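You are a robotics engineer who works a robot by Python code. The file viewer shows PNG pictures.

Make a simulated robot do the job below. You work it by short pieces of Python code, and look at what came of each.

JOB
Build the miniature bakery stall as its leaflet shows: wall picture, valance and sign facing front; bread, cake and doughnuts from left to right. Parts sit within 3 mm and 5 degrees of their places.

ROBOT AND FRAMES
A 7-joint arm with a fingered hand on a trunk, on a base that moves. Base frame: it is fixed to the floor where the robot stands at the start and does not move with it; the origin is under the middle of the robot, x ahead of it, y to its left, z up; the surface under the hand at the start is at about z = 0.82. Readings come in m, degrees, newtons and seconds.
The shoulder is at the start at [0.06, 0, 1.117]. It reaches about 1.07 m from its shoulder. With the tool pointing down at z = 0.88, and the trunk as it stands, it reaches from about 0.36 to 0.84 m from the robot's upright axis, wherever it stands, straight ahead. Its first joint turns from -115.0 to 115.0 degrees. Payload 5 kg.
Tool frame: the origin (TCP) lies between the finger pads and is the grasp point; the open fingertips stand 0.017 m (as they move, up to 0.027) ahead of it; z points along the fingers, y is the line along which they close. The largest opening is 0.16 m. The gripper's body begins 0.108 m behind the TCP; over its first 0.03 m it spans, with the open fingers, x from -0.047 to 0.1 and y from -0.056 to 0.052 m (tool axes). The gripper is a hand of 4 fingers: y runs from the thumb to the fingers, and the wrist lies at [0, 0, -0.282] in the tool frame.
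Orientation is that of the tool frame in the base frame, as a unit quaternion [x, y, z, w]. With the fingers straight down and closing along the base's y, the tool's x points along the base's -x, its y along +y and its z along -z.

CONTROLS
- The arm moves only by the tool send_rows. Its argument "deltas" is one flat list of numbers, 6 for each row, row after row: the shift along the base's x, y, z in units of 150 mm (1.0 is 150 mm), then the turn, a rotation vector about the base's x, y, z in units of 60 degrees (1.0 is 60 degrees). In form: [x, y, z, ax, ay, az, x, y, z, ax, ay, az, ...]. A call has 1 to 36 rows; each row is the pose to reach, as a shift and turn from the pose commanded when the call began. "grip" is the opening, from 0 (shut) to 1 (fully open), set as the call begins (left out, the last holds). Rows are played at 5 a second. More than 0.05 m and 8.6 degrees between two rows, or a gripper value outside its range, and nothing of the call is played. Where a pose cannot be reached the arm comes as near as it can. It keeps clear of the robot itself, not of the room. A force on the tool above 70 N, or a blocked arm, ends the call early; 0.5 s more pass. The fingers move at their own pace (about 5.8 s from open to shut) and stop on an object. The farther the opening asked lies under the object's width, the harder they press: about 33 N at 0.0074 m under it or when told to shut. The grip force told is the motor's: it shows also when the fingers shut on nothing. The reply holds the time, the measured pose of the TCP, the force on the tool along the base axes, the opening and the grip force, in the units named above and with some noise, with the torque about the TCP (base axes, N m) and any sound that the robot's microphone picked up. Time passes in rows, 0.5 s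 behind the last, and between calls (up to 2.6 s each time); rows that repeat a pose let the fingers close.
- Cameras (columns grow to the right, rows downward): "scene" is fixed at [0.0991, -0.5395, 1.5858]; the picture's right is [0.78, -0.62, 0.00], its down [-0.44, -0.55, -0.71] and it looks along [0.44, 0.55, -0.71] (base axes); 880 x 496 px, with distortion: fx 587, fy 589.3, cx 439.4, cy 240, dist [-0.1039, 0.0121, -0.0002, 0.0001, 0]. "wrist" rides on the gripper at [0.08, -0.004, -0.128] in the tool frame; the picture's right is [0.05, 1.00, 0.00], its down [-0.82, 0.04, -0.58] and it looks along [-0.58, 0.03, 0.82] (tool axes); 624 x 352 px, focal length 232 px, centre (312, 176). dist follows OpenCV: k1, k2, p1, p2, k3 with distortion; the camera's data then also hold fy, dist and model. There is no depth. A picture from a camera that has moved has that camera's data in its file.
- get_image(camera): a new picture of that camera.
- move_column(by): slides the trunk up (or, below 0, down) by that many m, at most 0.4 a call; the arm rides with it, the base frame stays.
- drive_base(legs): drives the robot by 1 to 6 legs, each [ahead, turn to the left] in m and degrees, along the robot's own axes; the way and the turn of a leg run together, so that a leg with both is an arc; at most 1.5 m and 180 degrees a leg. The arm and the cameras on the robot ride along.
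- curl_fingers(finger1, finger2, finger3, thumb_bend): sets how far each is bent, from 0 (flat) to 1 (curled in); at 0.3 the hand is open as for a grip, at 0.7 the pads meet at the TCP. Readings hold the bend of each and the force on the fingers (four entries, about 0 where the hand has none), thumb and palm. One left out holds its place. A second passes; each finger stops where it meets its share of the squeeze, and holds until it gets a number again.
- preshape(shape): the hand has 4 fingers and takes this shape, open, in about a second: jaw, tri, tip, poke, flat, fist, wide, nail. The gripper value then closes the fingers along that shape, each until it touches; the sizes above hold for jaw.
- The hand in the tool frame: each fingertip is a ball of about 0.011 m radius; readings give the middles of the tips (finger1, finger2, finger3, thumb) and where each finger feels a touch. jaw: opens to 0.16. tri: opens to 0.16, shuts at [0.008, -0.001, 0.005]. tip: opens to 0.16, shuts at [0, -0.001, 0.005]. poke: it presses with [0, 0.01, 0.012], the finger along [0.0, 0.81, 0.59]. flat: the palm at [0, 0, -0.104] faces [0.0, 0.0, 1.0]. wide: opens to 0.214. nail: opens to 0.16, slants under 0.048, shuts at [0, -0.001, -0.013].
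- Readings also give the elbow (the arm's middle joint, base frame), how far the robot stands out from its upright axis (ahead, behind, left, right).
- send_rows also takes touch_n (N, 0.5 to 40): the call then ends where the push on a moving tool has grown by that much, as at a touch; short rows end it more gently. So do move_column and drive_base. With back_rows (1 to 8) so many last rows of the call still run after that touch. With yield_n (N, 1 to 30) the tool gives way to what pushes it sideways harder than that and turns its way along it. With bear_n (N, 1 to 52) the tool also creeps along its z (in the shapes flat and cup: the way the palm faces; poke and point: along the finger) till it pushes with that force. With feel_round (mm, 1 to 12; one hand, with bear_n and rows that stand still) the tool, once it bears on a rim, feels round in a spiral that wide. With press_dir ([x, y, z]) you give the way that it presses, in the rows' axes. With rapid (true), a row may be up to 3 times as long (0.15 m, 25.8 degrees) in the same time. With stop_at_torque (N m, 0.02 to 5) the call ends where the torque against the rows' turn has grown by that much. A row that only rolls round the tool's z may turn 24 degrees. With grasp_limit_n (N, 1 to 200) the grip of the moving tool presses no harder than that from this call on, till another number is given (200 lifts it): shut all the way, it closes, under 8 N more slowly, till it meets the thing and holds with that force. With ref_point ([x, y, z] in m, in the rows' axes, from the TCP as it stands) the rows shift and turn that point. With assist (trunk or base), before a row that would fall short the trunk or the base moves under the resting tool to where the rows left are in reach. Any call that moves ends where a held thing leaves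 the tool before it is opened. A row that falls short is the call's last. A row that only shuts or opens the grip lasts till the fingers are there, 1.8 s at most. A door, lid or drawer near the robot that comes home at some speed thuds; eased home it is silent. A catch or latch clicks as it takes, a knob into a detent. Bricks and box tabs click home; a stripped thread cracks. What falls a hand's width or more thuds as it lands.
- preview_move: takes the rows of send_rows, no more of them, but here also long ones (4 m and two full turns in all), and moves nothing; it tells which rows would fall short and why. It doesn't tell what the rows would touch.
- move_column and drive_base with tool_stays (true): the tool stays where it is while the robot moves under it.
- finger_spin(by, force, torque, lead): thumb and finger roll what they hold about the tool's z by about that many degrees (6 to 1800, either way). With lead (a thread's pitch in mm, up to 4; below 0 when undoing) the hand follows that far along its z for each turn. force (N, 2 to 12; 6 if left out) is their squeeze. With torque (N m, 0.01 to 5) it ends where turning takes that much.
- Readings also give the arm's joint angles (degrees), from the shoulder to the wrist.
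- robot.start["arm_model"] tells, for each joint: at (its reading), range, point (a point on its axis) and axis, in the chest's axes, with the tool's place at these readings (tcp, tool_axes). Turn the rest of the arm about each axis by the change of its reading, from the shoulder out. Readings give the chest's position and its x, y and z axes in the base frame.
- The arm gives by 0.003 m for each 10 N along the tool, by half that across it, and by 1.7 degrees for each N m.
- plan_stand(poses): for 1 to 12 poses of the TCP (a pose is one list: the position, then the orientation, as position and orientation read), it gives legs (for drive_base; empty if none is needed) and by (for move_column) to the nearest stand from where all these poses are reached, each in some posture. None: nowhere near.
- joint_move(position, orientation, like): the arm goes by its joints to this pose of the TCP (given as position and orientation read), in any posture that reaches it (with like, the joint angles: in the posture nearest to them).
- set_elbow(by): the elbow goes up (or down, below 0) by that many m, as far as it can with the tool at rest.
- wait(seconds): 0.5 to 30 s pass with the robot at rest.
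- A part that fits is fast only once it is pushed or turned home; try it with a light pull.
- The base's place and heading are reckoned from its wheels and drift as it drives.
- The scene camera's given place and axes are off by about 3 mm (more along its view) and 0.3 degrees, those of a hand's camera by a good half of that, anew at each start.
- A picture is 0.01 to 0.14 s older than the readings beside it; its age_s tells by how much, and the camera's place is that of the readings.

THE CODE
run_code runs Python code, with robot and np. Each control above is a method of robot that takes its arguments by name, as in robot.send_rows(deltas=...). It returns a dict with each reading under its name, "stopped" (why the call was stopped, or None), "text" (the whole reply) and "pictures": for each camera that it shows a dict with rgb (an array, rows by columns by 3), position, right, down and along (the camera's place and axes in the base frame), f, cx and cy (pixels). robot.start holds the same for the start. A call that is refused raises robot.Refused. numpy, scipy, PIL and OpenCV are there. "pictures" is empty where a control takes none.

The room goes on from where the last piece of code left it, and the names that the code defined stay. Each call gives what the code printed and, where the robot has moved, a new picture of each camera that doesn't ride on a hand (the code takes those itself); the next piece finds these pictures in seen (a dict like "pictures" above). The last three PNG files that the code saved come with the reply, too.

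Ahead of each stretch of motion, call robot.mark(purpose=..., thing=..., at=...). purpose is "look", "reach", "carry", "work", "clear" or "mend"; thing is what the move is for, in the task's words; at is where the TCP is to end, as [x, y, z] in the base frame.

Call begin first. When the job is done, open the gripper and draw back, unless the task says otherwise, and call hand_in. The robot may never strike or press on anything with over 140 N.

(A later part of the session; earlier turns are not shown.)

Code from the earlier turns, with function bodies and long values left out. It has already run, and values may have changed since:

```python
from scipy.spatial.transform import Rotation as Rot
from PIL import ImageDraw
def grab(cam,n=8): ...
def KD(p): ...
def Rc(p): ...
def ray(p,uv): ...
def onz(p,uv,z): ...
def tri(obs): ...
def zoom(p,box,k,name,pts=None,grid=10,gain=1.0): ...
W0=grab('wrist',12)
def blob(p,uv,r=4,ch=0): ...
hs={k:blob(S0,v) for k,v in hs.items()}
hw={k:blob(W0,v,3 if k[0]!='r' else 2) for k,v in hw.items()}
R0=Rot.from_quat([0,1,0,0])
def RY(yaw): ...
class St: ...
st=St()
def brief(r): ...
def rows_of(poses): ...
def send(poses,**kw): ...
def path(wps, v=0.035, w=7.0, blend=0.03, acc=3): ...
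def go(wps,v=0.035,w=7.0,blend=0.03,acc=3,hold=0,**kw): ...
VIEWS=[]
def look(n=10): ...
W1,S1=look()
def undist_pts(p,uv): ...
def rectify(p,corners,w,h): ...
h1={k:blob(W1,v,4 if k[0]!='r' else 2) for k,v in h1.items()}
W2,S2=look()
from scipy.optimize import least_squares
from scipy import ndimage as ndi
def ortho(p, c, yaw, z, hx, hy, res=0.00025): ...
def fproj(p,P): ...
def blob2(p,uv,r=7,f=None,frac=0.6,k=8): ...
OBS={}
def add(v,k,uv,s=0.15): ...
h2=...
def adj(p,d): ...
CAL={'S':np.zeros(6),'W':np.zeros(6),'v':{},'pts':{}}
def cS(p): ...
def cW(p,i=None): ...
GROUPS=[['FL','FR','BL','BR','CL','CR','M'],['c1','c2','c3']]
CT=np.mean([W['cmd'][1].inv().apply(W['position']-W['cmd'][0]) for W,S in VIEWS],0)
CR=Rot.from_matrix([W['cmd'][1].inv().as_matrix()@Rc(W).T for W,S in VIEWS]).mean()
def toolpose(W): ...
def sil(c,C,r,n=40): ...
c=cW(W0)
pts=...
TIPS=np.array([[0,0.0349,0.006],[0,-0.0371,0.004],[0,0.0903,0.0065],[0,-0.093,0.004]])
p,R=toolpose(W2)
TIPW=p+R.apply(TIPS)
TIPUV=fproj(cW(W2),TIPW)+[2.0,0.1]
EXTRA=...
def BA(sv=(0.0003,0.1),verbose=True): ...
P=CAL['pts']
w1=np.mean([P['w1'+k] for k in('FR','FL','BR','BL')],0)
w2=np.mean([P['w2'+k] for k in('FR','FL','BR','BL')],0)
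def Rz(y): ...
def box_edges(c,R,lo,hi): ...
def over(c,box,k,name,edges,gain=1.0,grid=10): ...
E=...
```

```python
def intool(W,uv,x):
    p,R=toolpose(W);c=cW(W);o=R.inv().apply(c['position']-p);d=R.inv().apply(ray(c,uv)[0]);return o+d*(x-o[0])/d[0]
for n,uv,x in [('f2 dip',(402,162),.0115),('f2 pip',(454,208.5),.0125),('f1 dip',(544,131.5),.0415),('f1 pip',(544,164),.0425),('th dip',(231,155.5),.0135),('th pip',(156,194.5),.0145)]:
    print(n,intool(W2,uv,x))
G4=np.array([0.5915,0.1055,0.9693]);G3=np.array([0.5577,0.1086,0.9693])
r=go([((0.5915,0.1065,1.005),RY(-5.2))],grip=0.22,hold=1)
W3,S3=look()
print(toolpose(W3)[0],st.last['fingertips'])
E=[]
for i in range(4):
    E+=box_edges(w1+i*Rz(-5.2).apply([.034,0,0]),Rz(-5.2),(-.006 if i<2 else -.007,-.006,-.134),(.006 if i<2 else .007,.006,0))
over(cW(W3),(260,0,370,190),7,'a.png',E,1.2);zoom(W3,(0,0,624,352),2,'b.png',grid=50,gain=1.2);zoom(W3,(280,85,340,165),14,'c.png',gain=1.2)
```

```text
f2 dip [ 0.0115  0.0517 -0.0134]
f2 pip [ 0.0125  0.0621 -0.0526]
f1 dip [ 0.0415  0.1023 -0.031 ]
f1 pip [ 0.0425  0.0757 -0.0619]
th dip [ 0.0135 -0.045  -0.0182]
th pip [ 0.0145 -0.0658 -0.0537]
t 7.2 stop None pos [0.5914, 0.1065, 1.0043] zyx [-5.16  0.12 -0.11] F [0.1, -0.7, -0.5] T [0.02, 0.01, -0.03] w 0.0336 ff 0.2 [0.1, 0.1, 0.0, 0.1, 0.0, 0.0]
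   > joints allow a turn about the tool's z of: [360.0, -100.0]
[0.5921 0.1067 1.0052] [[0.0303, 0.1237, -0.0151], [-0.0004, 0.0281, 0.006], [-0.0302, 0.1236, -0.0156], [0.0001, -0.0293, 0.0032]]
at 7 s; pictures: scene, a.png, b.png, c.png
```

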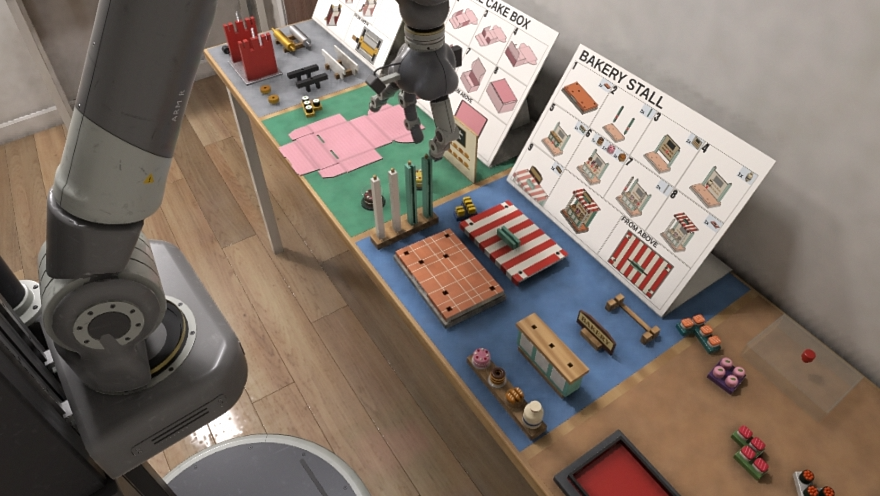

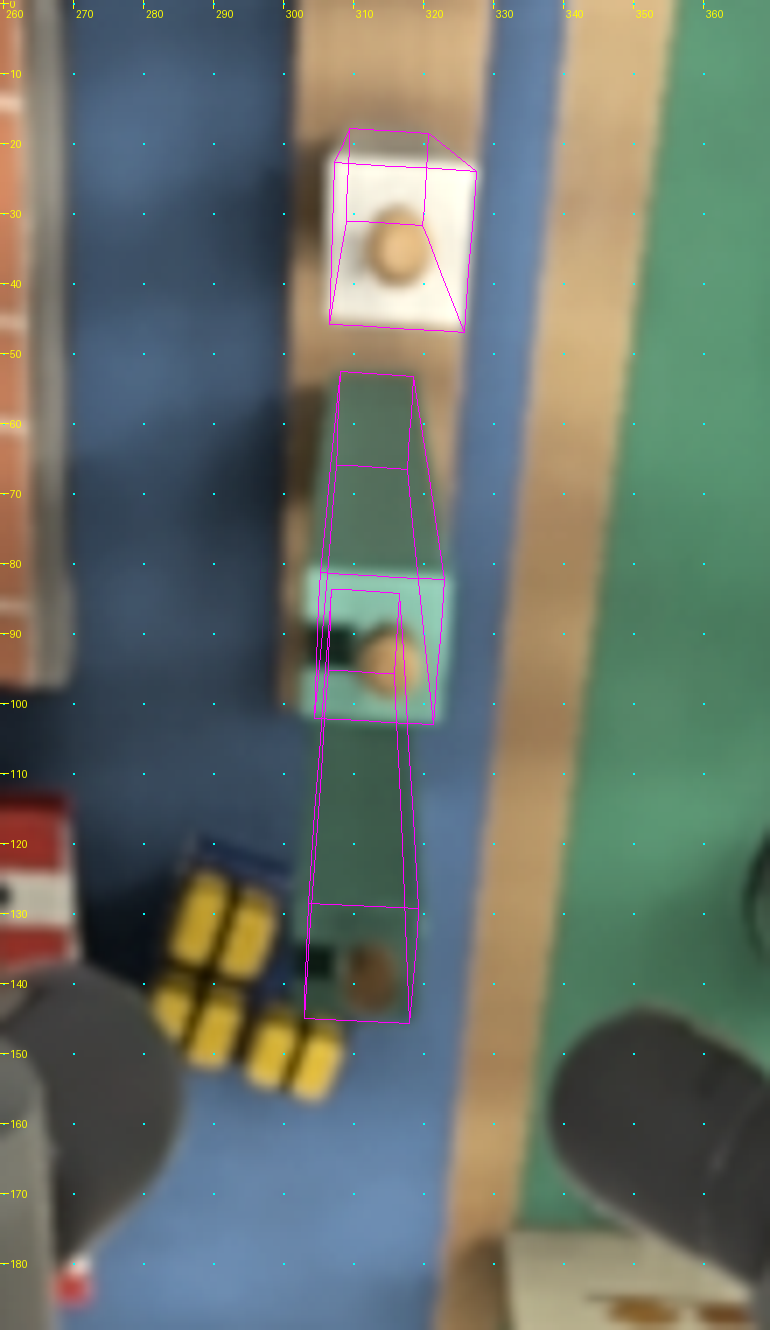

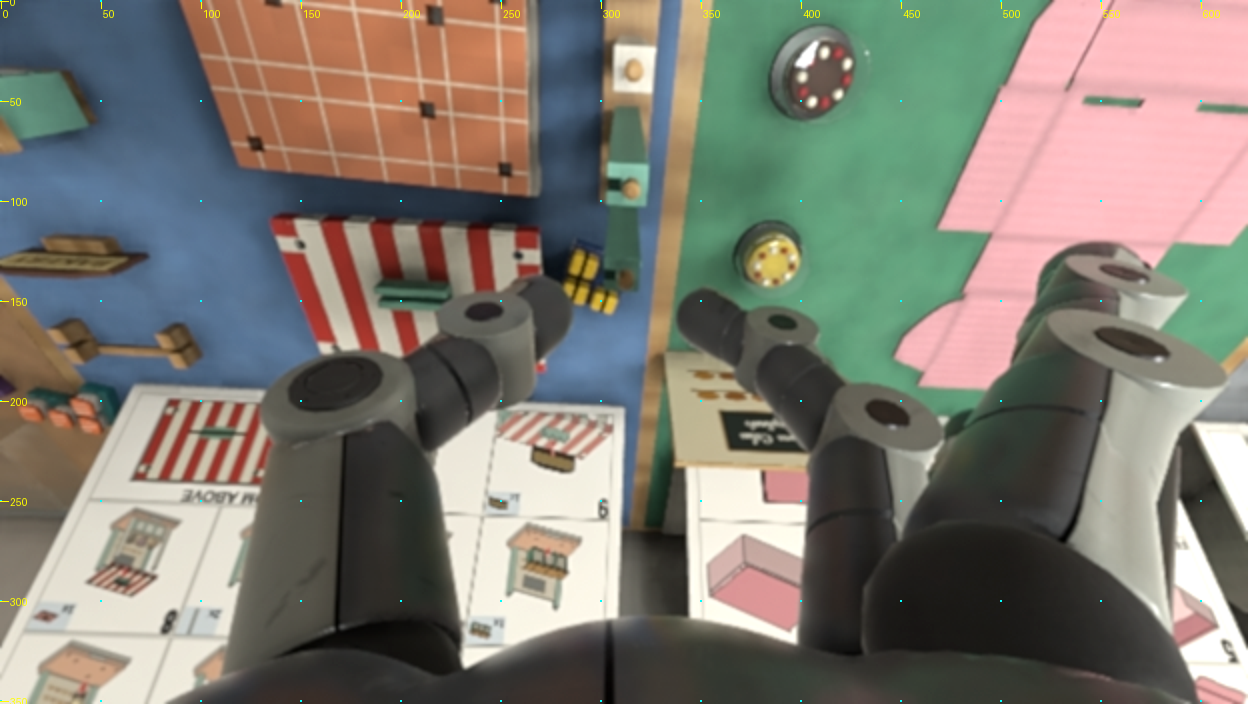

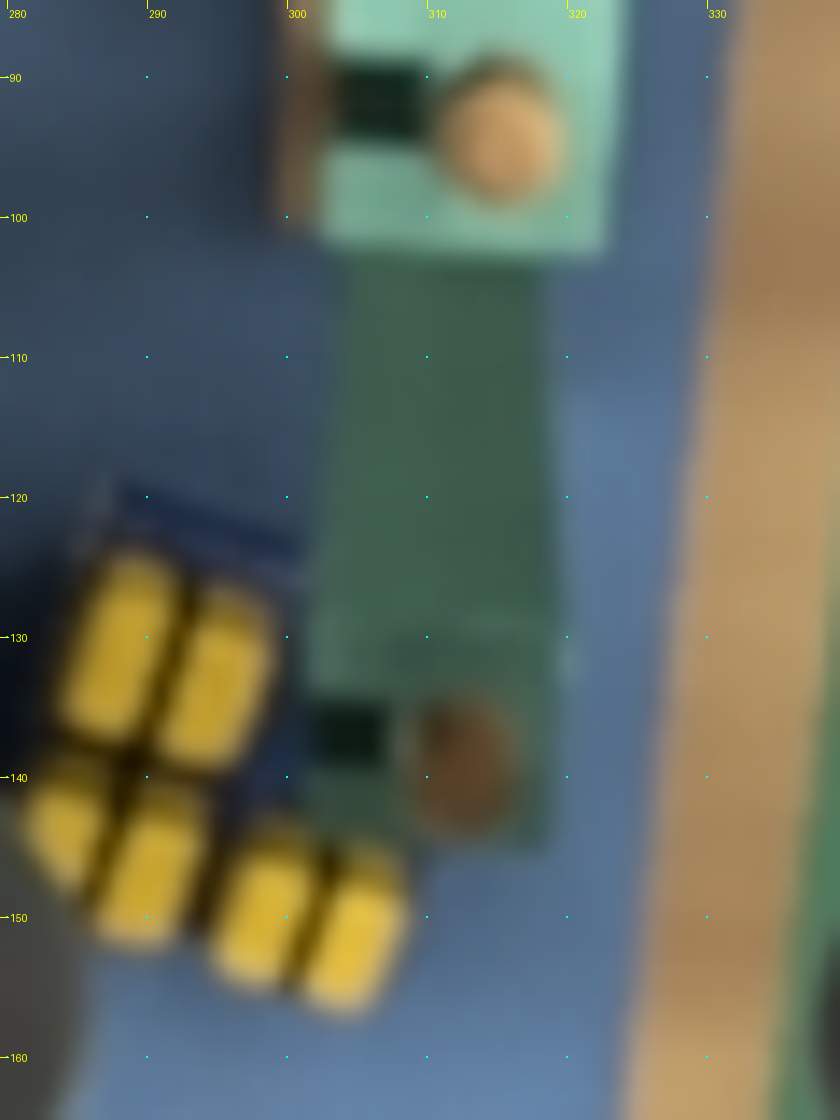

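```python
r=go([((0.5914,0.1055,0.945),RY(-5.2))],v=0.025)
r=send([(st.p,st.R)],grip=0.0,grasp_limit_n=20)
print(r['fingertips'],r['bend'])
W4,S4=look()
print(toolpose(W4)[0])
over(cW(W4),(260,60,370,230),7,'a.png',E,1.5);over(cS(S4),(360,125,455,255),10,'b.png',E)
```

```text
t 8.9 stop None pos [0.5928, 0.1069, 0.9461] zyx [-5.16  0.01 -0.11] F [0.0, -0.1, -0.1] T [0.04, -0.01, 0.0] w 0.0336 ff 0.1 [0.0, 0.0, 0.1, 0.0, 0.0, 0.0]
   > joints allow a turn about the tool's z of: [360.0, -110.0]
t 10.6 stop None pos [0.5928, 0.1073, 0.9457] zyx [-5.16  0.   -0.  ] F [-0.3, 0.5, -0.7] T [0.03, 0.0, 0.01] w 0.0097 ff 19.8 [0.0, 18.8, 0.0, 0.1, 18.3, 0.0]
   > mean force: [0.21, -0.07, 0.05]
   > touch: [-, [0.0003, 0.0073, 0.0058], -, [-0.0005, -0.0072, 0.0034]]
   > joints allow a turn about the tool's z of: [360.0, -110.0]
[[0.0303, 0.1127, -0.005], [-0.0009, 0.0136, 0.0064], [-0.0305, 0.1116, -0.0052], [0.0003, -0.0169, 0.0029]] [0.12, 0.69, 0.12, 0.67]
[0.5913 0.1042 0.9445]
at 11 s; pictures: scene, a.png, b.png
```

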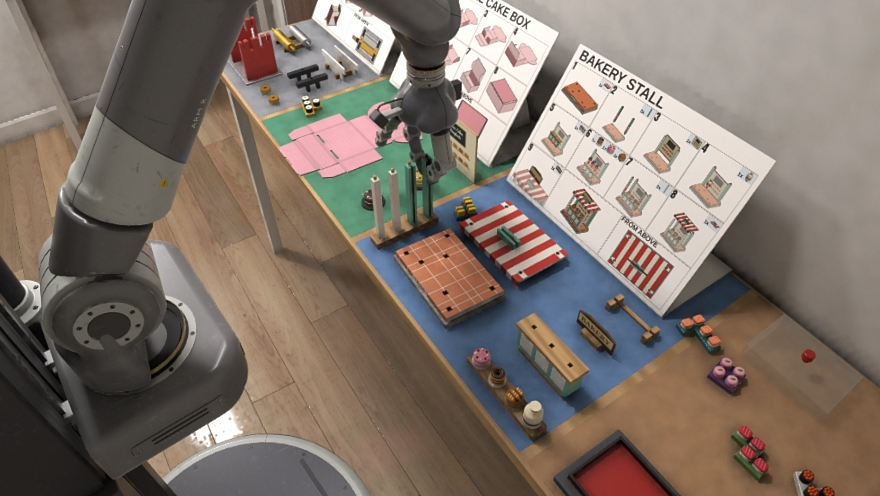

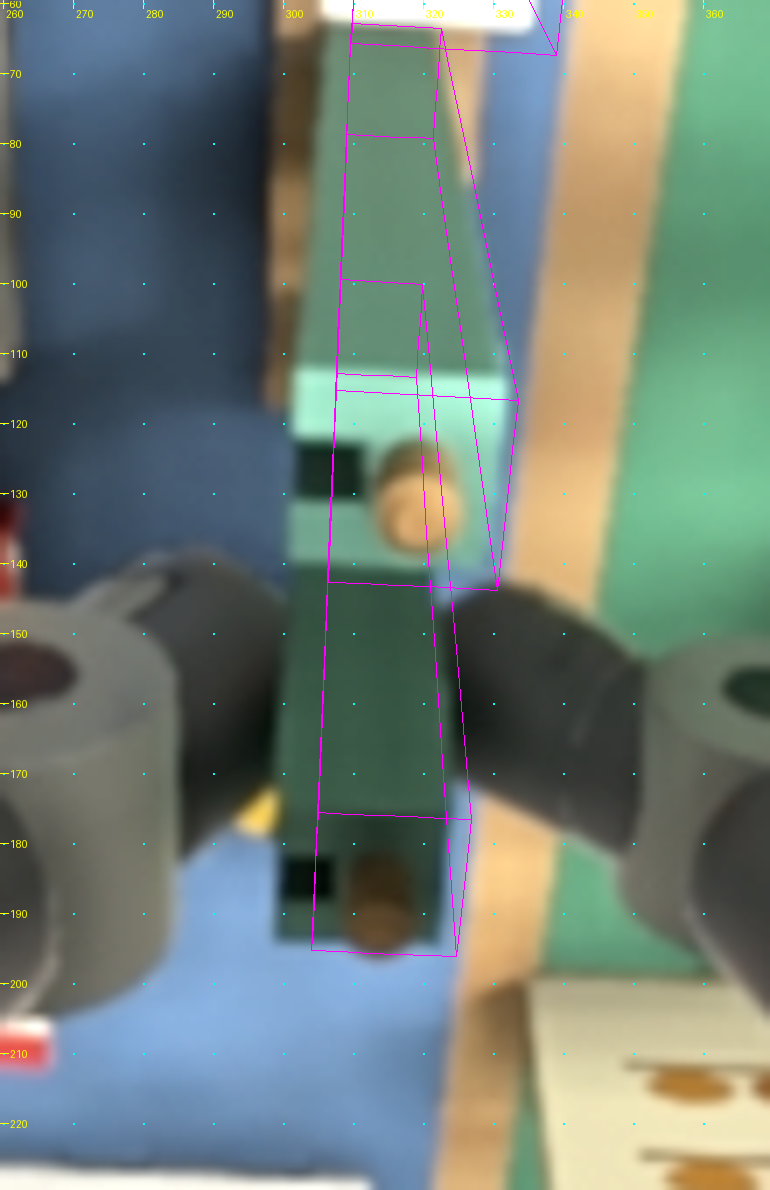

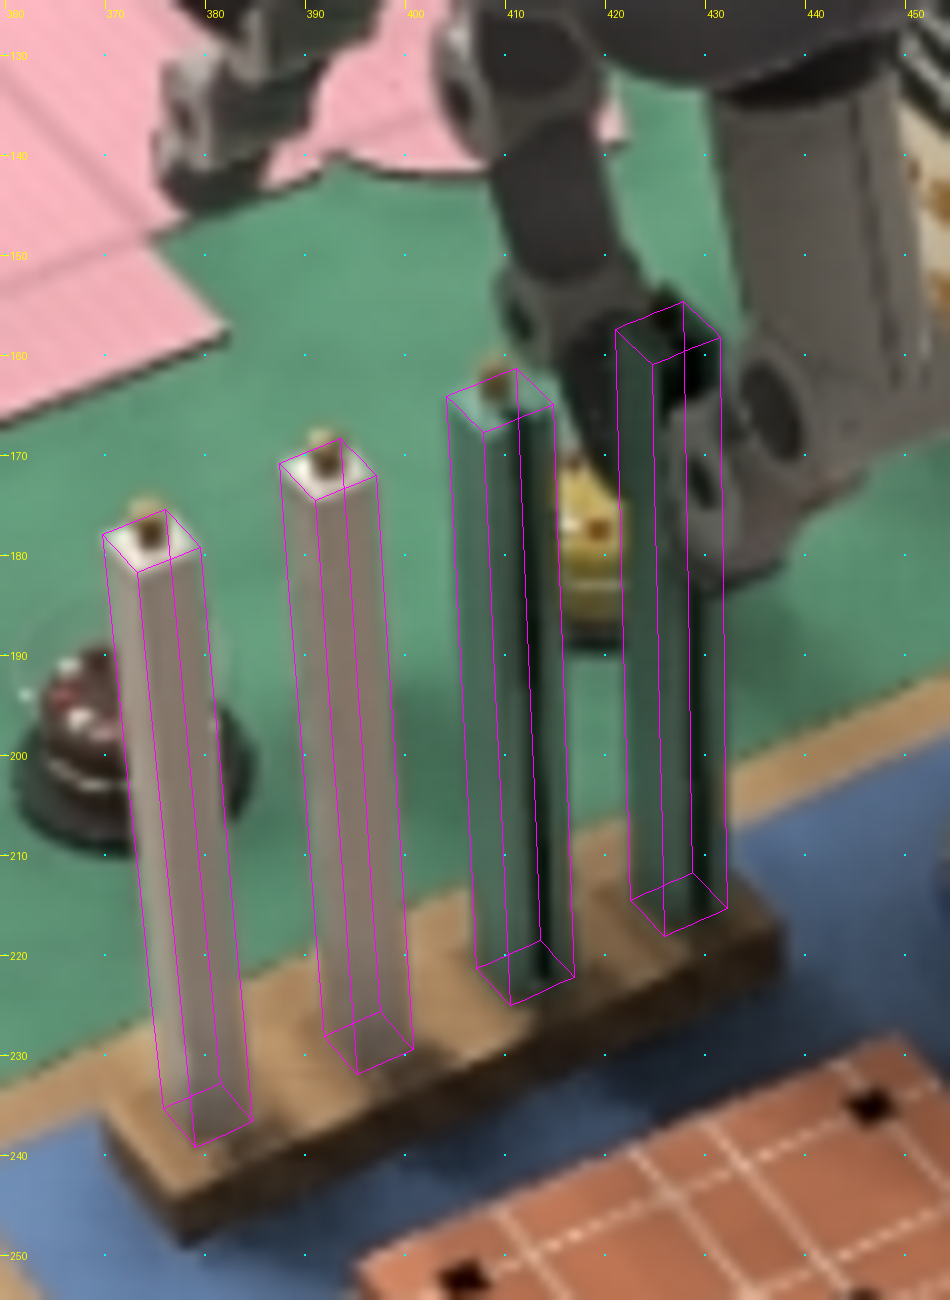

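```python
def auto(i,keys,show=True):
    W=VIEWS[i][0];c=cW(W,i if i in CAL['v'] else None);out=[]
    for k in keys:
        uv=fproj(c,CAL['pts'][k])[0]
        if not(10<uv[0]<614 and 9<uv[1]<340): print(k,'out');continue
        d=np.dot(CAL['pts'][k]-c['position'],c['along']); rr=(0.0095 if k[0]!='r' else 0.006)*232/d
        b=blob2(W,uv,rr); b=blob2(W,b,rr); add(i,k,b,0.15 if k[0]!='r' else .25);out.append(b)
        if show: print(i,k,np.round(b,1),np.round(b-uv,2))
    return out
auto(3,['BL','BR','M','CL','rFL','rFR']);o=auto(4,['BL','BR','M','rFR'])
zoom(W4,(0,0,624,352),2,'b.png',pts=o,grid=50,gain=1.2)
add(3,'w2FR',(306.3,21.8),.4);add(3,'w2FL',(327.9,22.9),.4);add(3,'w2BR',(305.6,45.9),.4);add(3,'w2BL',(326.2,47.1),.4)
add(3,'g3FR',(303.2,80.7),.4);add(3,'g3FL',(324.4,81.7),.4);add(3,'g3BR',(302.2,102),.4);add(3,'g3BL',(322.8,103),.4)
add(4,'g3FR',(301.3,111.9),.4);add(4,'g3FL',(332.3,113),.4);add(4,'g3BR',(300.3,139.8),.4);add(4,'g3BL',(329.3,141),.4)
add(2,'g3FR',(410.2,114),.6);add(2,'g3FL',(426.5,114.4),.6);add(2,'g3BR',(405.7,129.3),.5)
GROUPS[2]+=['g3FR','g3FL','g3BR','g3BL']
for W,S in VIEWS: W['rep']={k:np.array(W[k]) for k in('position','right','down','along')}
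CT=np.mean([W['cmd'][1].inv().apply(W['rep']['position']-W['cmd'][0]) for W,S in VIEWS],0)
CR=Rot.from_matrix([W['cmd'][1].inv().as_matrix()@Rc(W['rep']).T for W,S in VIEWS]).mean()
print(CT,CR.as_matrix().T)
BA(sv=(0.0007,0.15),verbose=['BL','BR','w2FR','g3FR','g3FL','g3BR','g3BL'])
def setpose(W,p,R):
    W['position']=p+R.apply(CT);W['right'],W['down'],W['along']=(R*CR).as_matrix().T
for W,S in VIEWS: setpose(W,*W['cmd'])
p,R=toolpose(W2);TIPW=p+R.apply(TIPS)
BA(sv=(0.0007,0.15),verbose=['BL','BR','w2FR','g3FR','g3FL','g3BR','g3BL'])
```

```text
3 BL [252.2  84.5] [-0.29 -0.1 ]
3 BR [127.5  71.5] [-0.59 -0.26]
3 M [213.3  54.7] [-0.43 -0.46]
CL out
3 rFL [258.6 127.3] [-0.26 -0.12]
3 rFR [149.9 121.9] [-0.12  0.04]
4 BL [240.2  99.6] [-1.94 -1.54]
4 BR [87.2 84.3] [-2.42 -2.03]
4 M [191.1  64.2] [-2.34 -2.08]
4 rFR [119.5 142.4] [-2.01 -1.43]
[ 0.0797 -0.0043 -0.1281] [[ 0.0512  0.9987  0.0014]
 [-0.8153  0.0426 -0.5774]
 [-0.5767  0.0284  0.8164]]
cost 24.25170846086714 n 147
S [ 2.8   0.77 -4.62] [ 0.02 -0.13 -0.12] +- [1.81 1.63 1.13] [0.09 0.11 0.11]
W [-0.14 -0.4  -0.13] [ 0.04 -0.02  0.1 ] +- [0.38 0.41 0.57] [0.12 0.09 0.1 ]
0 [-0.15 -0.19  0.06] [-0.    0.04  0.03]
1 [ 0.15 -0.03 -0.87] [ 0.04  0.04 -0.05]
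2 [-0.37 -0.18  0.18] [-0.08 -0.05  0.06]
3 [-0.29 -0.45  0.36] [ 0.02 -0.   -0.  ]
4 [1.03 0.91 0.14] [ 0.04 -0.08  0.05]
BL [0.5806 0.035  0.8424] [0.7 0.5 0.7] max px 0.1
BR [ 0.561  -0.1076  0.8424] [0.7 0.5 0.7] max px 0.08
g3BL [0.5649 0.115  0.9694] [0.7 0.5 0.8] max px 0.15
g3BR [0.5637 0.1006 0.9694] [0.7 0.5 0.8] max px 0.29
g3FL [0.5507 0.1162 0.9693] [0.6 0.5 0.8] max px 0.62
g3FR [0.5496 0.102  0.9694] [0.6 0.5 0.8] max px 0.19
w2FR [0.5168 0.1058 0.9694] [0.6 0.5 0.8] max px 0.48
cost 23.759979975404633 n 147
S [ 3.37  0.56 -4.77] [ 0.03 -0.08 -0.09] +- [1.84 1.63 1.12] [0.09 0.11 0.11]
W [-0.   -0.5  -0.23] [ 0.06 -0.05  0.13] +- [0.38 0.41 0.57] [0.12 0.09 0.1 ]
0 [-0.08 -0.01 -0.12] [-0.   -0.03 -0.  ]
1 [ 0.22 -0.55 -0.52] [ 0.09 -0.04  0.2 ]
2 [-0.17 -0.13 -0.02] [ 0.04  0.04 -0.08]
3 [0.23 0.05 0.31] [-0.06  0.03  0.03]
4 [-0.    0.56  0.31] [-0.03 -0.06 -0.  ]
BL [0.5804 0.0353 0.8425] [0.7 0.5 0.7] max px 0.11
BR [ 0.5609 -0.1073  0.8425] [0.7 0.5 0.7] max px 0.08
g3BL [0.5645 0.1152 0.9695] [0.7 0.5 0.8] max px 0.11
g3BR [0.5633 0.1009 0.9695] [0.6 0.5 0.8] max px 0.2
g3FL [0.5503 0.1164 0.9695] [0.6 0.5 0.8] max px 0.69
g3FR [0.5492 0.1023 0.9695] [0.6 0.5 0.8] max px 0.29
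w2FR [0.5165 0.106  0.9695] [0.6 0.5 0.7] max px 0.48
at 11 s; pictures: b.png
```

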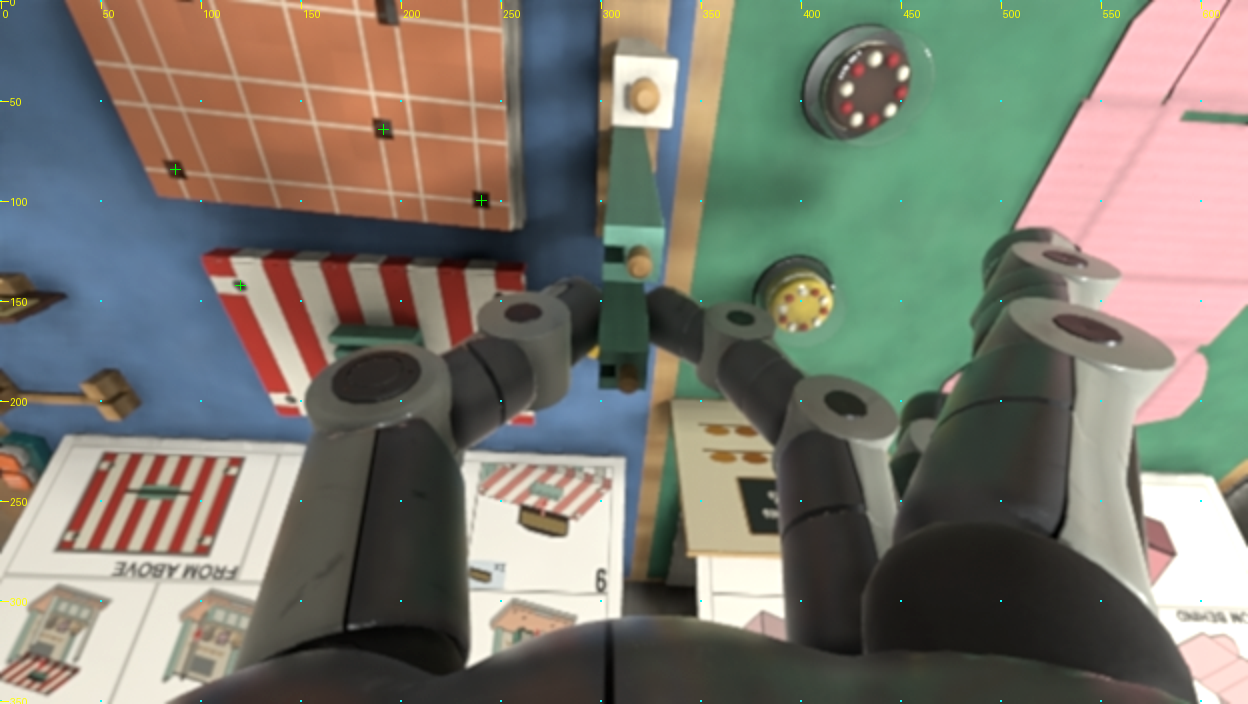

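```python
def look(n=10):
    W=grab('wrist',n);S=grab('scene',n)
    W['cmd']=(st.p.copy(),st.R);W['read']={k:v for k,v in st.last.items() if k!='pictures'}
    W['rep']={k:np.array(W[k]) for k in('position','right','down','along')}
    setpose(W,*W['cmd']); W['i']=len(VIEWS)
    VIEWS.append((W,S)); print('view',W['i'],'rep-cmd',np.round((W['rep']['position']-W['position'])*1e3,1)); return W,S
P=CAL['pts'];PY=-7.85
robot.mark(purpose='carry',thing='green back post',at=[0.5806,0.0353,0.952])
r=go([((0.5914,0.1055,0.987),RY(-5.2),0.015),((0.5808,0.0353,0.985),RY(PY),0.012),((0.5808,0.0353,0.971),RY(PY))],v=0.02,hold=1)
W,S=look()
auto(W['i'],['BR','M','rFL'])
zoom(W,(270,70,350,210),9,'a.png',gain=1.5);zoom(S,(415,140,480,250),12,'b.png');zoom(W,(0,0,624,352),2,'c.png',grid=50,gain=1.2)
```

```text
t 12.9 stop None pos [0.5809, 0.0344, 0.9702] zyx [-8.02  0.01 -0.11] F [0.2, -0.1, -0.1] T [-0.01, 0.02, 0.02] w 0.0097 ff 20.1 [0.0, 18.2, 0.0, 0.0, 18.4, 0.0]
   > touch: [-, [0.0001, 0.0064, 0.0063], -, [0.0002, -0.0071, 0.0043]]
   > joints allow a turn about the tool's z of: [360.0, -100.0]
view 5 rep-cmd [ 0.5 -0.5 -0.2]
5 BR [180.   92.3] [ 0.99 -0.45]
5 M [273.5  69.9] [ 0.95 -0.7 ]
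5 rFL [316.  149.6] [2.02 5.27]
at 13 s; pictures: scene, a.png, b.png, c.png
```

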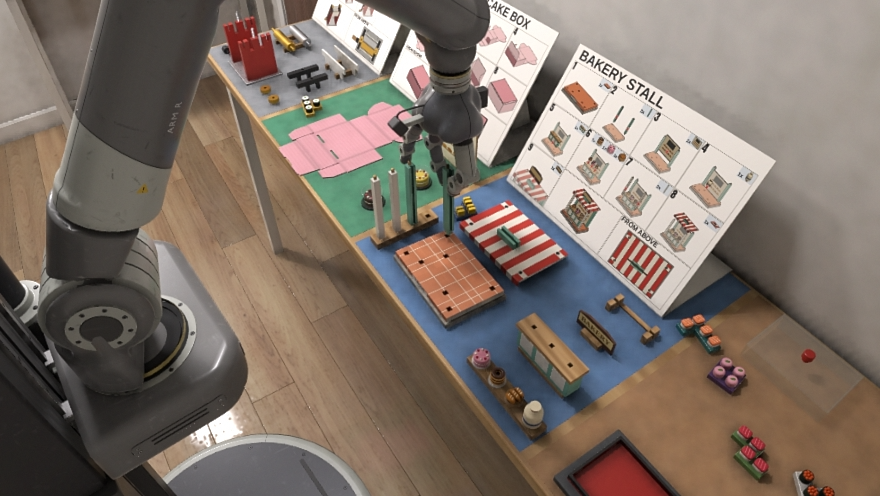

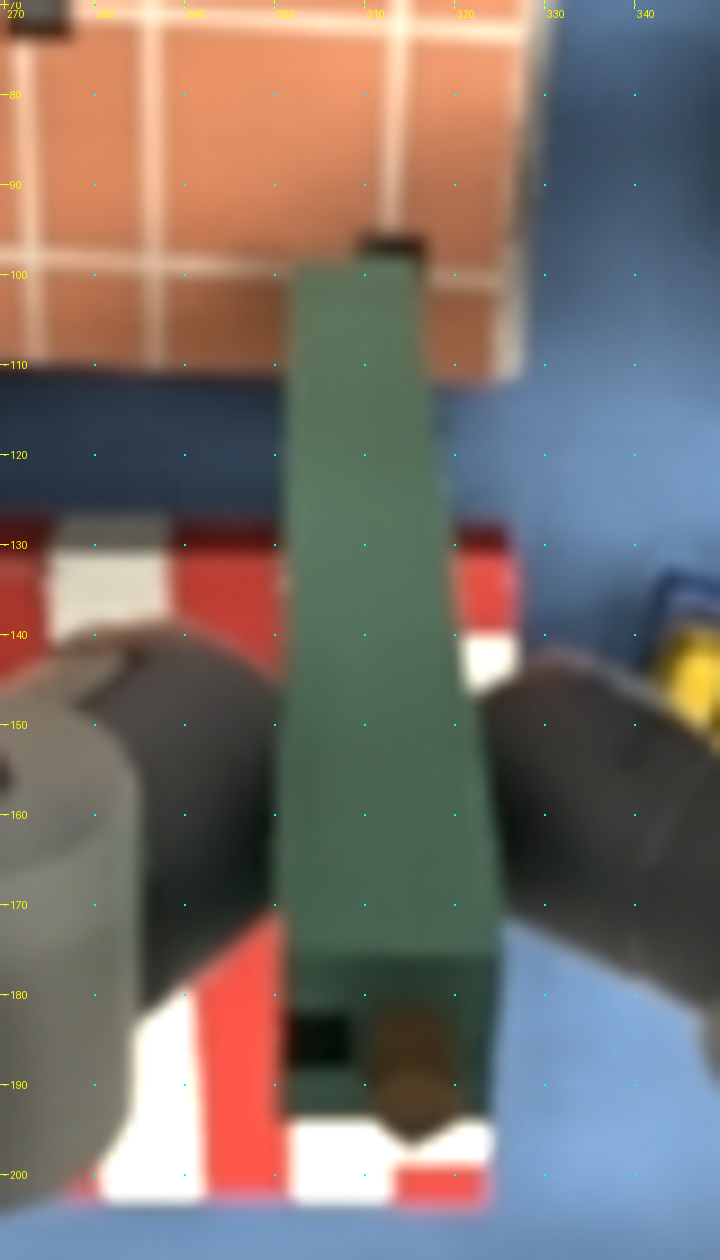

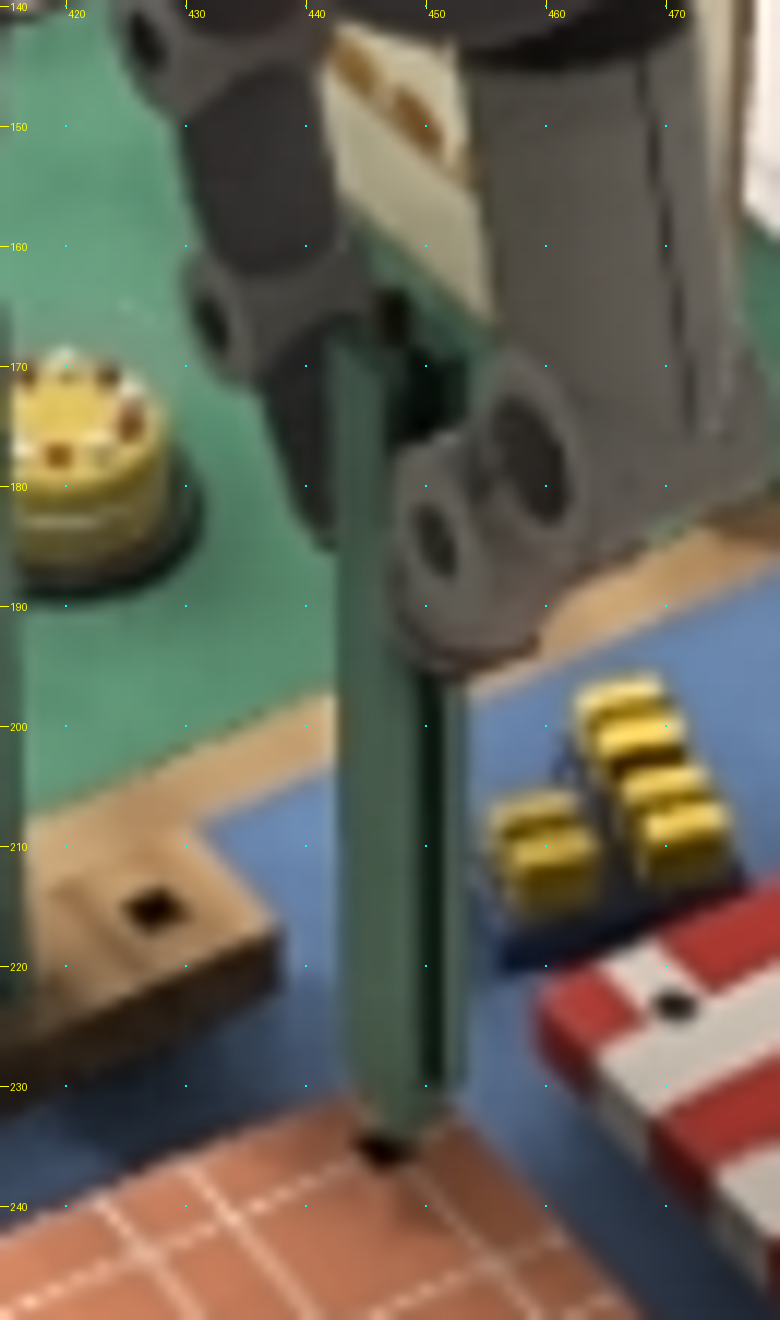

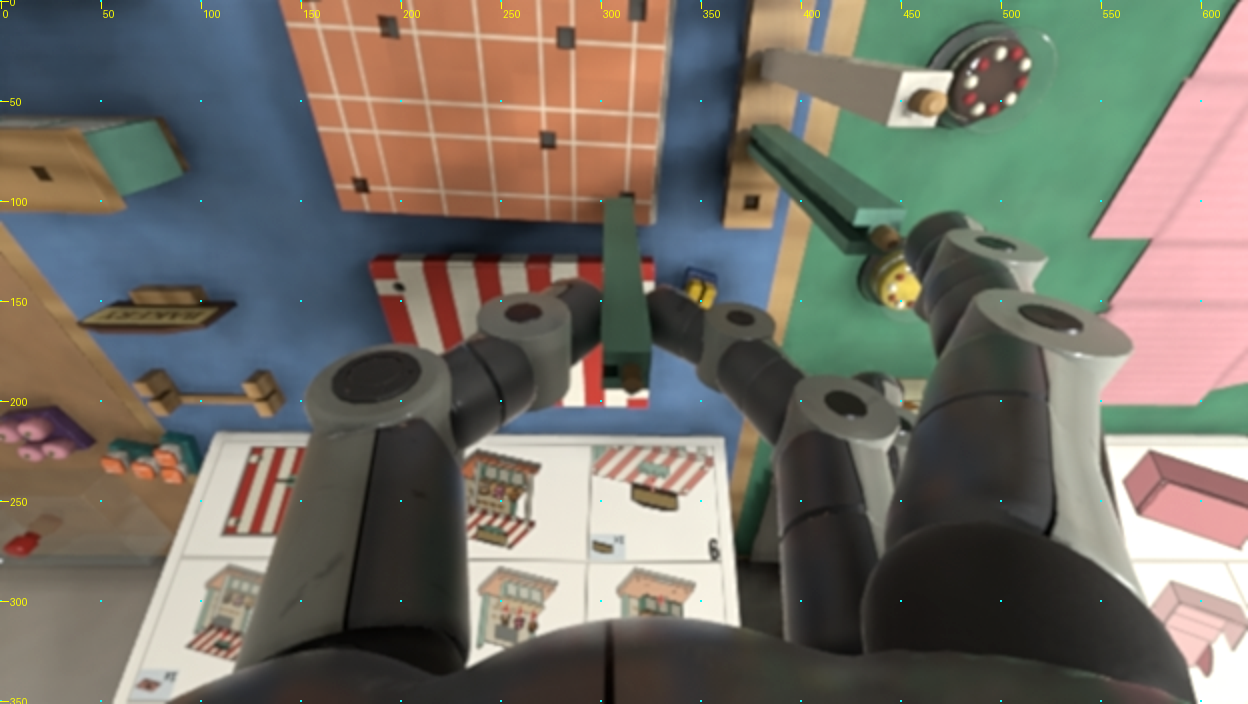

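```python
del OBS[(5,'rFL')]
auto(5,['CL','CR','rFR','c1'])
add(5,'k4',blob2(W,(375.5,100.7),7));add('S','k4',blob2(S,(427.4,215.3),4.5))
BA(sv=(0.0004,0.1),verbose=['BL','BR','k4']);P=CAL['pts']
def lin(c):
    if 'lin' not in c: c['lin']=(c['f32']/255.)**2.2
    return c['lin']
def edge_search(c,uv,n,rng,tl=1.0):
    L=lin(c); s=np.arange(-rng-1,rng+1.001,0.1); t=np.array([-n[1],n[0]])
    prof=0
    for o in(-tl,0,tl):
        xy=uv+np.outer(s,n)+o*t
        prof=prof+np.stack([ndi.map_coordinates(L[...,k],[xy[:,1],xy[:,0]],order=1,mode='nearest') for k in range(3)],1)/3
    g=np.linalg.norm(ndi.gaussian_filter1d(prof,6,axis=0,order=1,mode='nearest'),axis=1)*10
    ok=np.abs(s)<=rng; gi=np.where(ok,g,0); i=gi.argmax()
    if not ok[i-1] or not ok[i+1]: return None
    dd=(g[i-1]-g[i+1])/(2*(g[i-1]-2*g[i]+g[i+1])-1e-12)
    if g[i]/(np.linalg.norm(prof[i])+0.02)<0.06: return None
    return uv+n*(s[i]+0.1*dd)
def fit(p0,R0_,segs,prior=(.003,.003,.003,3,3,3),rngs=(4,2,1.5),pts=(),par=None,quiet=False):
    # segs: function(par)-> list of (cam,a,b,nsamples) in the object frame; pts: (cam,objpoint,uv,sigma)
    pv=np.array([v[0] for v in par]) if par else np.zeros(0); ps=np.array([v[1] for v in par]) if par else np.zeros(0)
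    sg=segs if callable(segs) else (lambda q:segs)
    x=np.zeros(6+len(pv)); pr=np.r_[prior[:3],np.radians(prior[3:]),ps]
    pose=lambda x:(np.array(p0)+x[:3],Rot.from_rotvec(x[3:6])*R0_)
    for rng in rngs:
        p,R=pose(x);M=[]
        for j,(c,a,b,n) in enumerate(sg(pv+x[6:])):
            A,B=p+R.apply(a),p+R.apply(b);ts=(np.arange(n)+.5)/n
            uv=fproj(c,A+np.outer(ts,B-A));uv2=fproj(c,A+np.outer(ts+.01,B-A));m=[]
            for t,u,u2 in zip(ts,uv,uv2):
                h,w=c['rgb'].shape[:2]
                if not(3<u[0]<w-3 and 3<u[1]<h-3): continue
                d=(u2-u)/np.linalg.norm(u2-u);nn=np.array([-d[1],d[0]]);e=edge_search(c,u,nn,rng)
                if e is not None:m.append((t,*e,*nn))
            M.append(np.array(m).reshape(-1,5))
        def parts(x):
            p,R=pose(x);o=[]
            for (c,a,b,n),m in zip(sg(pv+x[6:]),M):
                A,B=p+R.apply(a),p+R.apply(b)
                o.append(((fproj(c,A+np.outer(m[:,0],B-A))-m[:,1:3])*m[:,3:5]).sum(1)/0.3 if len(m) else np.zeros(0))
            for c,a,uv,s_ in pts:o.append((fproj(c,p+R.apply(a))[0]-uv)/s_)
            return o
        s=least_squares(lambda x:np.r_[np.concatenate(parts(x)),x/pr],x,x_scale=pr,loss='soft_l1');x=s.x
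    p,R=pose(x);sd=np.sqrt(np.diag(np.linalg.inv(s.jac.T@s.jac)))
    if not quiet:
        print('fit p',p,'+-',np.round(sd[:3]*1e3,2),'rot xyz',np.round(R.as_euler('zyx',degrees=True)[::-1],2),'+-',np.round(np.degrees(sd[3:6]),2),'par',pv+x[6:])
        print(' res',[(len(o),round(float(o.mean()*.3),2),round(float(o.std()*.3),2)) if len(o) else 0 for o in parts(x)])
    fit.M=M;fit.par=pv+x[6:]
    return p,R
def post_segs(cw,cs,h,L,side=-1,sz=(0.008,0.06)):
    # origin: middle of the body's lower end; side=-1: hand camera sees the -x face
    s=side
    o=[(cw,(s*h,-h,.004),(s*h,-h,.085),14),(cw,(s*h,h,.004),(s*h,h,.085),14),(cw,(s*h,-h*.7,0),(s*h,h*.7,0),4),
       (cw,(s*h,-h*.7,L),(s*h,h*.7,L),5),(cw,(-s*h,-h*.8,L),(-s*h,-h*.45,L),2),(cw,(-s*h,h*.85,L),(-s*h,h*.7,L),1),(cw,(-h*.7,h,L),(h*.7,h,L),4),(cw,(-h*.7,-h,L),(h*.7,-h,L),4)]
    if cs is not None: o+=[(cs,(-h,h,sz[0]),(-h,h,sz[1]),12),(cs,(h,-h,sz[0]),(h,-h,sz[1]),12)]
    return o
cw,cs=cW(W,5),cS(S)
LP=0.9695-P['k4'][2];print('L',LP)
pp,Rp=fit(st.p+[0,-.003,0.0245-LP],Rot.from_euler('x',-2,degrees=True)*Rz(PY+2),lambda q:post_segs(cw,cs,q[0],LP),prior=(.003,.003,.0003,3,3,5),par=[(.007,.0002)])
Eb=box_edges(pp,Rp,(-.007,-.007,0),(.007,.007,LP))+box_edges(pp,Rp,(-.0035,-.0035,-.01),(.0035,.0035,0))+box_edges(P['BL'],Rz(PY),(-.004,-.004,0),(.004,.004,0))
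over(cw,(270,70,350,210),9,'a.png',Eb,gain=1.5);over(cs,(425,160,470,250),14,'b.png',Eb)
```

```text
5 CL [282.5  18.6] [ 1.15 -0.87]
5 CR [194.  13.] [ 1.14 -0.81]
5 rFR [199.1 143.1] [ 0.74 -0.54]
5 c1 [20.3 86.1] [ 1.44 -0.36]
cost 29.420402942634002 n 160
S [ 4.24  0.27 -4.75] [ 0.04 -0.01 -0.08] +- [1.71 1.57 1.04] [0.09 0.1  0.1 ]
W [-0.09 -0.44 -0.2 ] [ 0.03 -0.08  0.15] +- [0.34 0.39 0.57] [0.11 0.07 0.08]
0 [ 0.    0.04 -0.04] [ 0.01 -0.04  0.01]
1 [ 0.15 -0.28 -0.31] [ 0.03 -0.07  0.19]
2 [-0.02 -0.13 -0.02] [ 0.01  0.03 -0.07]
3 [ 0.24 -0.09  0.08] [-0.06 -0.    0.01]
4 [0.12 0.3  0.14] [-0.02 -0.07 -0.02]
5 [-0.47  0.15  0.14] [ 0.05  0.11 -0.01]
BL [0.5802 0.0355 0.8425] [0.6 0.4 0.6] max px 0.13
BR [ 0.5607 -0.1071  0.8425] [0.6 0.4 0.6] max px 0.09
k4 [0.5903 0.1057 0.8343] [0.7 0.6 1.1] max px 0.05
L 0.13524166047220154
fit p [0.5794 0.0309 0.8601] +- [0.26 0.16 0.31] rot xyz [-1.7   0.73 -7.34] +- [0.08 0.15 0.87] par [0.007]
 res [(14, -0.03, 0.09), (13, 0.2, 0.56), (2, 0.96, 1.32), (5, -0.08, 0.04), (2, 0.24, 0.02), (1, -0.14, 0.0), (4, 0.05, 0.08), (4, -0.03, 0.08), (12, -0.04, 0.08), (4, -0.1, 0.33)]
at 13 s; pictures: a.png, b.png
```

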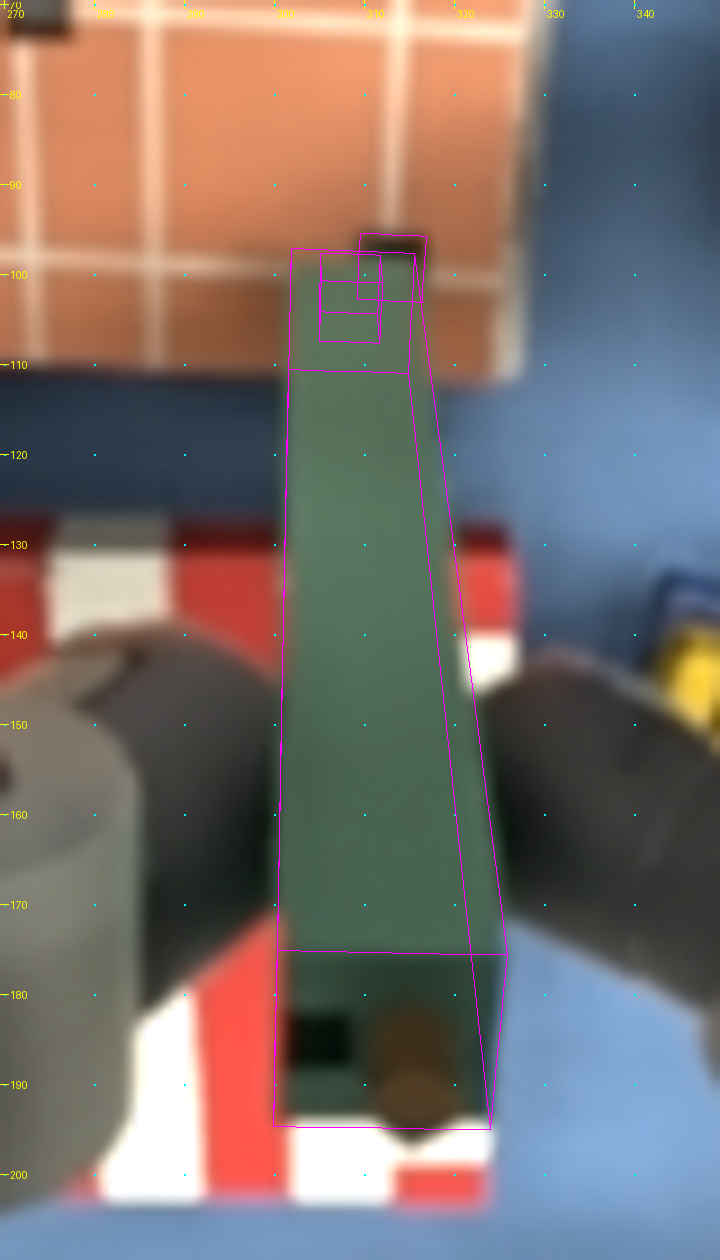

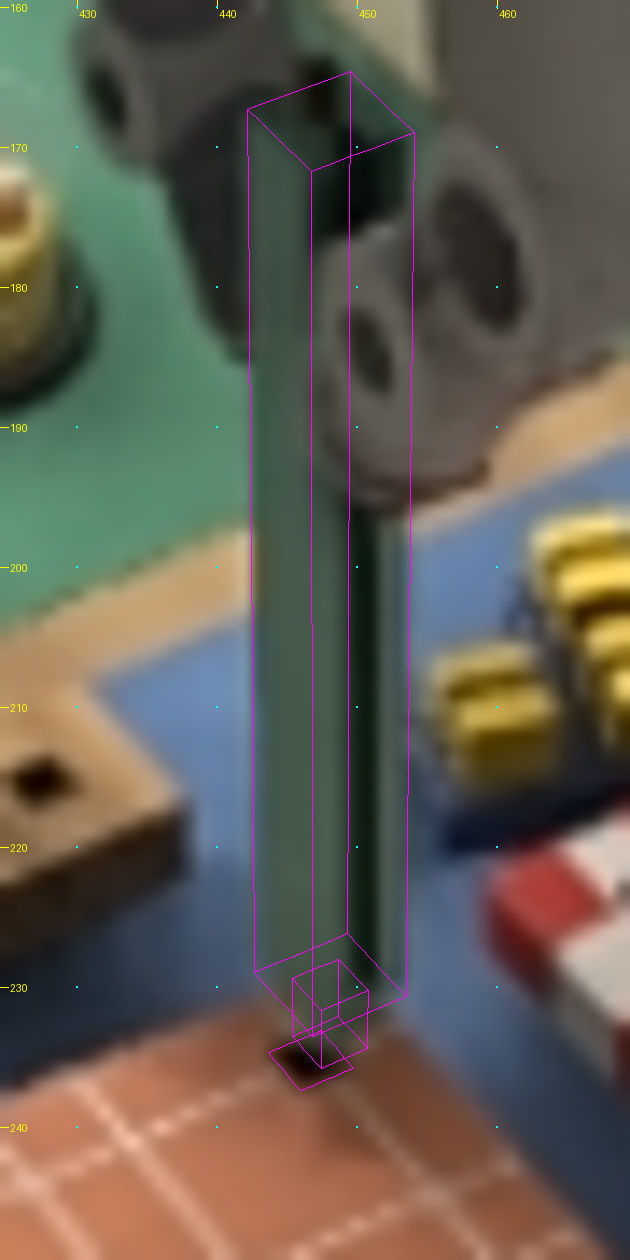

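```python
def lin(c):
    if 'lin2' not in c:
        a=c['f32']/255.; Y=a@[.299,.587,.114]
        c['lin2']=np.stack([Y**1.6,0.35*(a[...,0]-Y),0.35*(a[...,2]-Y)],-1)
    return c['lin2']
def aim(pp,Rp,pt,Rt):
    D=Rt*Rp.inv(); return np.array(pt)+D.apply(st.p-pp),D*st.R
pp,Rp=fit(pp+[.0008,0,0],Rp,lambda q:post_segs(cw,cs,q[0],q[1]),prior=(.003,.003,.001,3,3,5),par=[(.007,.0002),(.135,.001)],rngs=(1.5,1.2))
tp,tR=aim(pp,Rp,P['BL']+[0,0,.013],Rz(PY))
print(tp,(tR*R0.inv()).as_euler('zyx',degrees=True))
assert np.linalg.norm(tp-st.p)<.008
r=go([(tp,tR)],v=0.01,w=3)
W,S=look();auto(W['i'],['BR','M','CL','CR','rFR','c1']);BA(sv=(0.0004,0.1),verbose=['BL']);P=CAL['pts']
cw,cs=cW(W,W['i']),cS(S)
pp,Rp=fit(P['BL']+[0,0,.013],Rz(PY),lambda q:post_segs(cw,cs,q[0],q[1]),prior=(.003,.003,.0005,3,3,5),par=[(.007,.0002),(.135,.001)],rngs=(2,1.5))
Eb=box_edges(pp,Rp,(-.007,-.007,0),(.007,.007,LP))+box_edges(P['BL'],Rz(PY),(-.004,-.004,0),(.004,.004,0))
over(cw,(270,70,350,210),9,'a.png',Eb,gain=1.5);over(cs,(425,160,470,250),14,'b.png',Eb)
```

```text
fit p [0.5795 0.0308 0.862 ] +- [0.25 0.16 0.89] rot xyz [-1.8   0.58 -6.6 ] +- [0.09 0.29 0.9 ] par [0.0069 0.1336]
 res [(14, -0.13, 0.24), (12, 0.15, 0.33), (4, -0.15, 0.09), (5, -0.12, 0.04), (2, 0.3, 0.01), (1, -0.12, 0.0), (4, -0.08, 0.11), (4, 0.09, 0.1), (12, 0.05, 0.09), (9, -0.03, 0.35)]
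[0.5803 0.0366 0.9647] [-9.081  -0.6221  1.7891]
t 13.9 stop None pos [0.5797, 0.0362, 0.9631] zyx [-8.94 -0.71  1.67] F [-0.5, 0.1, 0.0] T [0.03, -0.01, 0.03] w 0.0097 ff 20.0 [0.1, 18.3, 0.1, 0.0, 18.4, 0.0]
   > touch: [-, [-0.0001, 0.0055, 0.0064], -, [-0.0005, -0.0073, 0.0041]]
   > joints allow a turn about the tool's z of: [360.0, -110.0]
view 6 rep-cmd [-1.1 -0.9 -0.9]
6 BR [171.4  97.4] [ 1.31 -0.91]
6 M [267.5  72.1] [ 1.69 -0.52]
6 CL [275.1  19.1] [ 2.12 -0.72]
6 CR [183.   15.4] [ 2.13 -1.06]
6 rFR [193.  148.7] [ 0.71 -0.7 ]
c1 out
cost 36.20766550084237 n 170
S [ 4.33  0.07 -4.81] [ 0.05  0.   -0.11] +- [1.7  1.56 1.04] [0.09 0.1  0.1 ]
W [-0.09 -0.34 -0.18] [ 0.   -0.08  0.17] +- [0.34 0.39 0.57] [0.11 0.07 0.08]
0 [ 0.06  0.05 -0.04] [ 0.01 -0.05 -0.02]
1 [ 0.22 -0.28 -0.33] [ 0.03 -0.09  0.16]
2 [ 0.1  -0.14 -0.08] [ 0.01  0.02 -0.1 ]
3 [ 0.37 -0.12  0.05] [-0.07 -0.01 -0.01]
4 [0.27 0.25 0.1 ] [-0.03 -0.07 -0.04]
5 [-0.32  0.11  0.08] [ 0.05  0.1  -0.04]
6 [-0.87  0.14  0.24] [0.   0.04 0.24]
BL [0.58   0.0357 0.8426] [0.5 0.4 0.6] max px 0.13
fit p [0.5791 0.0349 0.8532] +- [0.25 0.19 0.81] rot xyz [-0.2   0.96 -8.93] +- [0.1  0.25 0.96] par [0.007  0.1343]
 res [(13, -0.01, 0.17), (14, 0.08, 0.44), (4, 0.12, 0.09), (5, 0.0, 0.11), (2, 0.09, 0.02), (1, 0.38, 0.0), (4, -0.17, 0.08), (4, 0.24, 0.18), (12, -0.02, 0.12), (7, -0.15, 0.23)]
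at 14 s; pictures: scene, a.png, b.png
```

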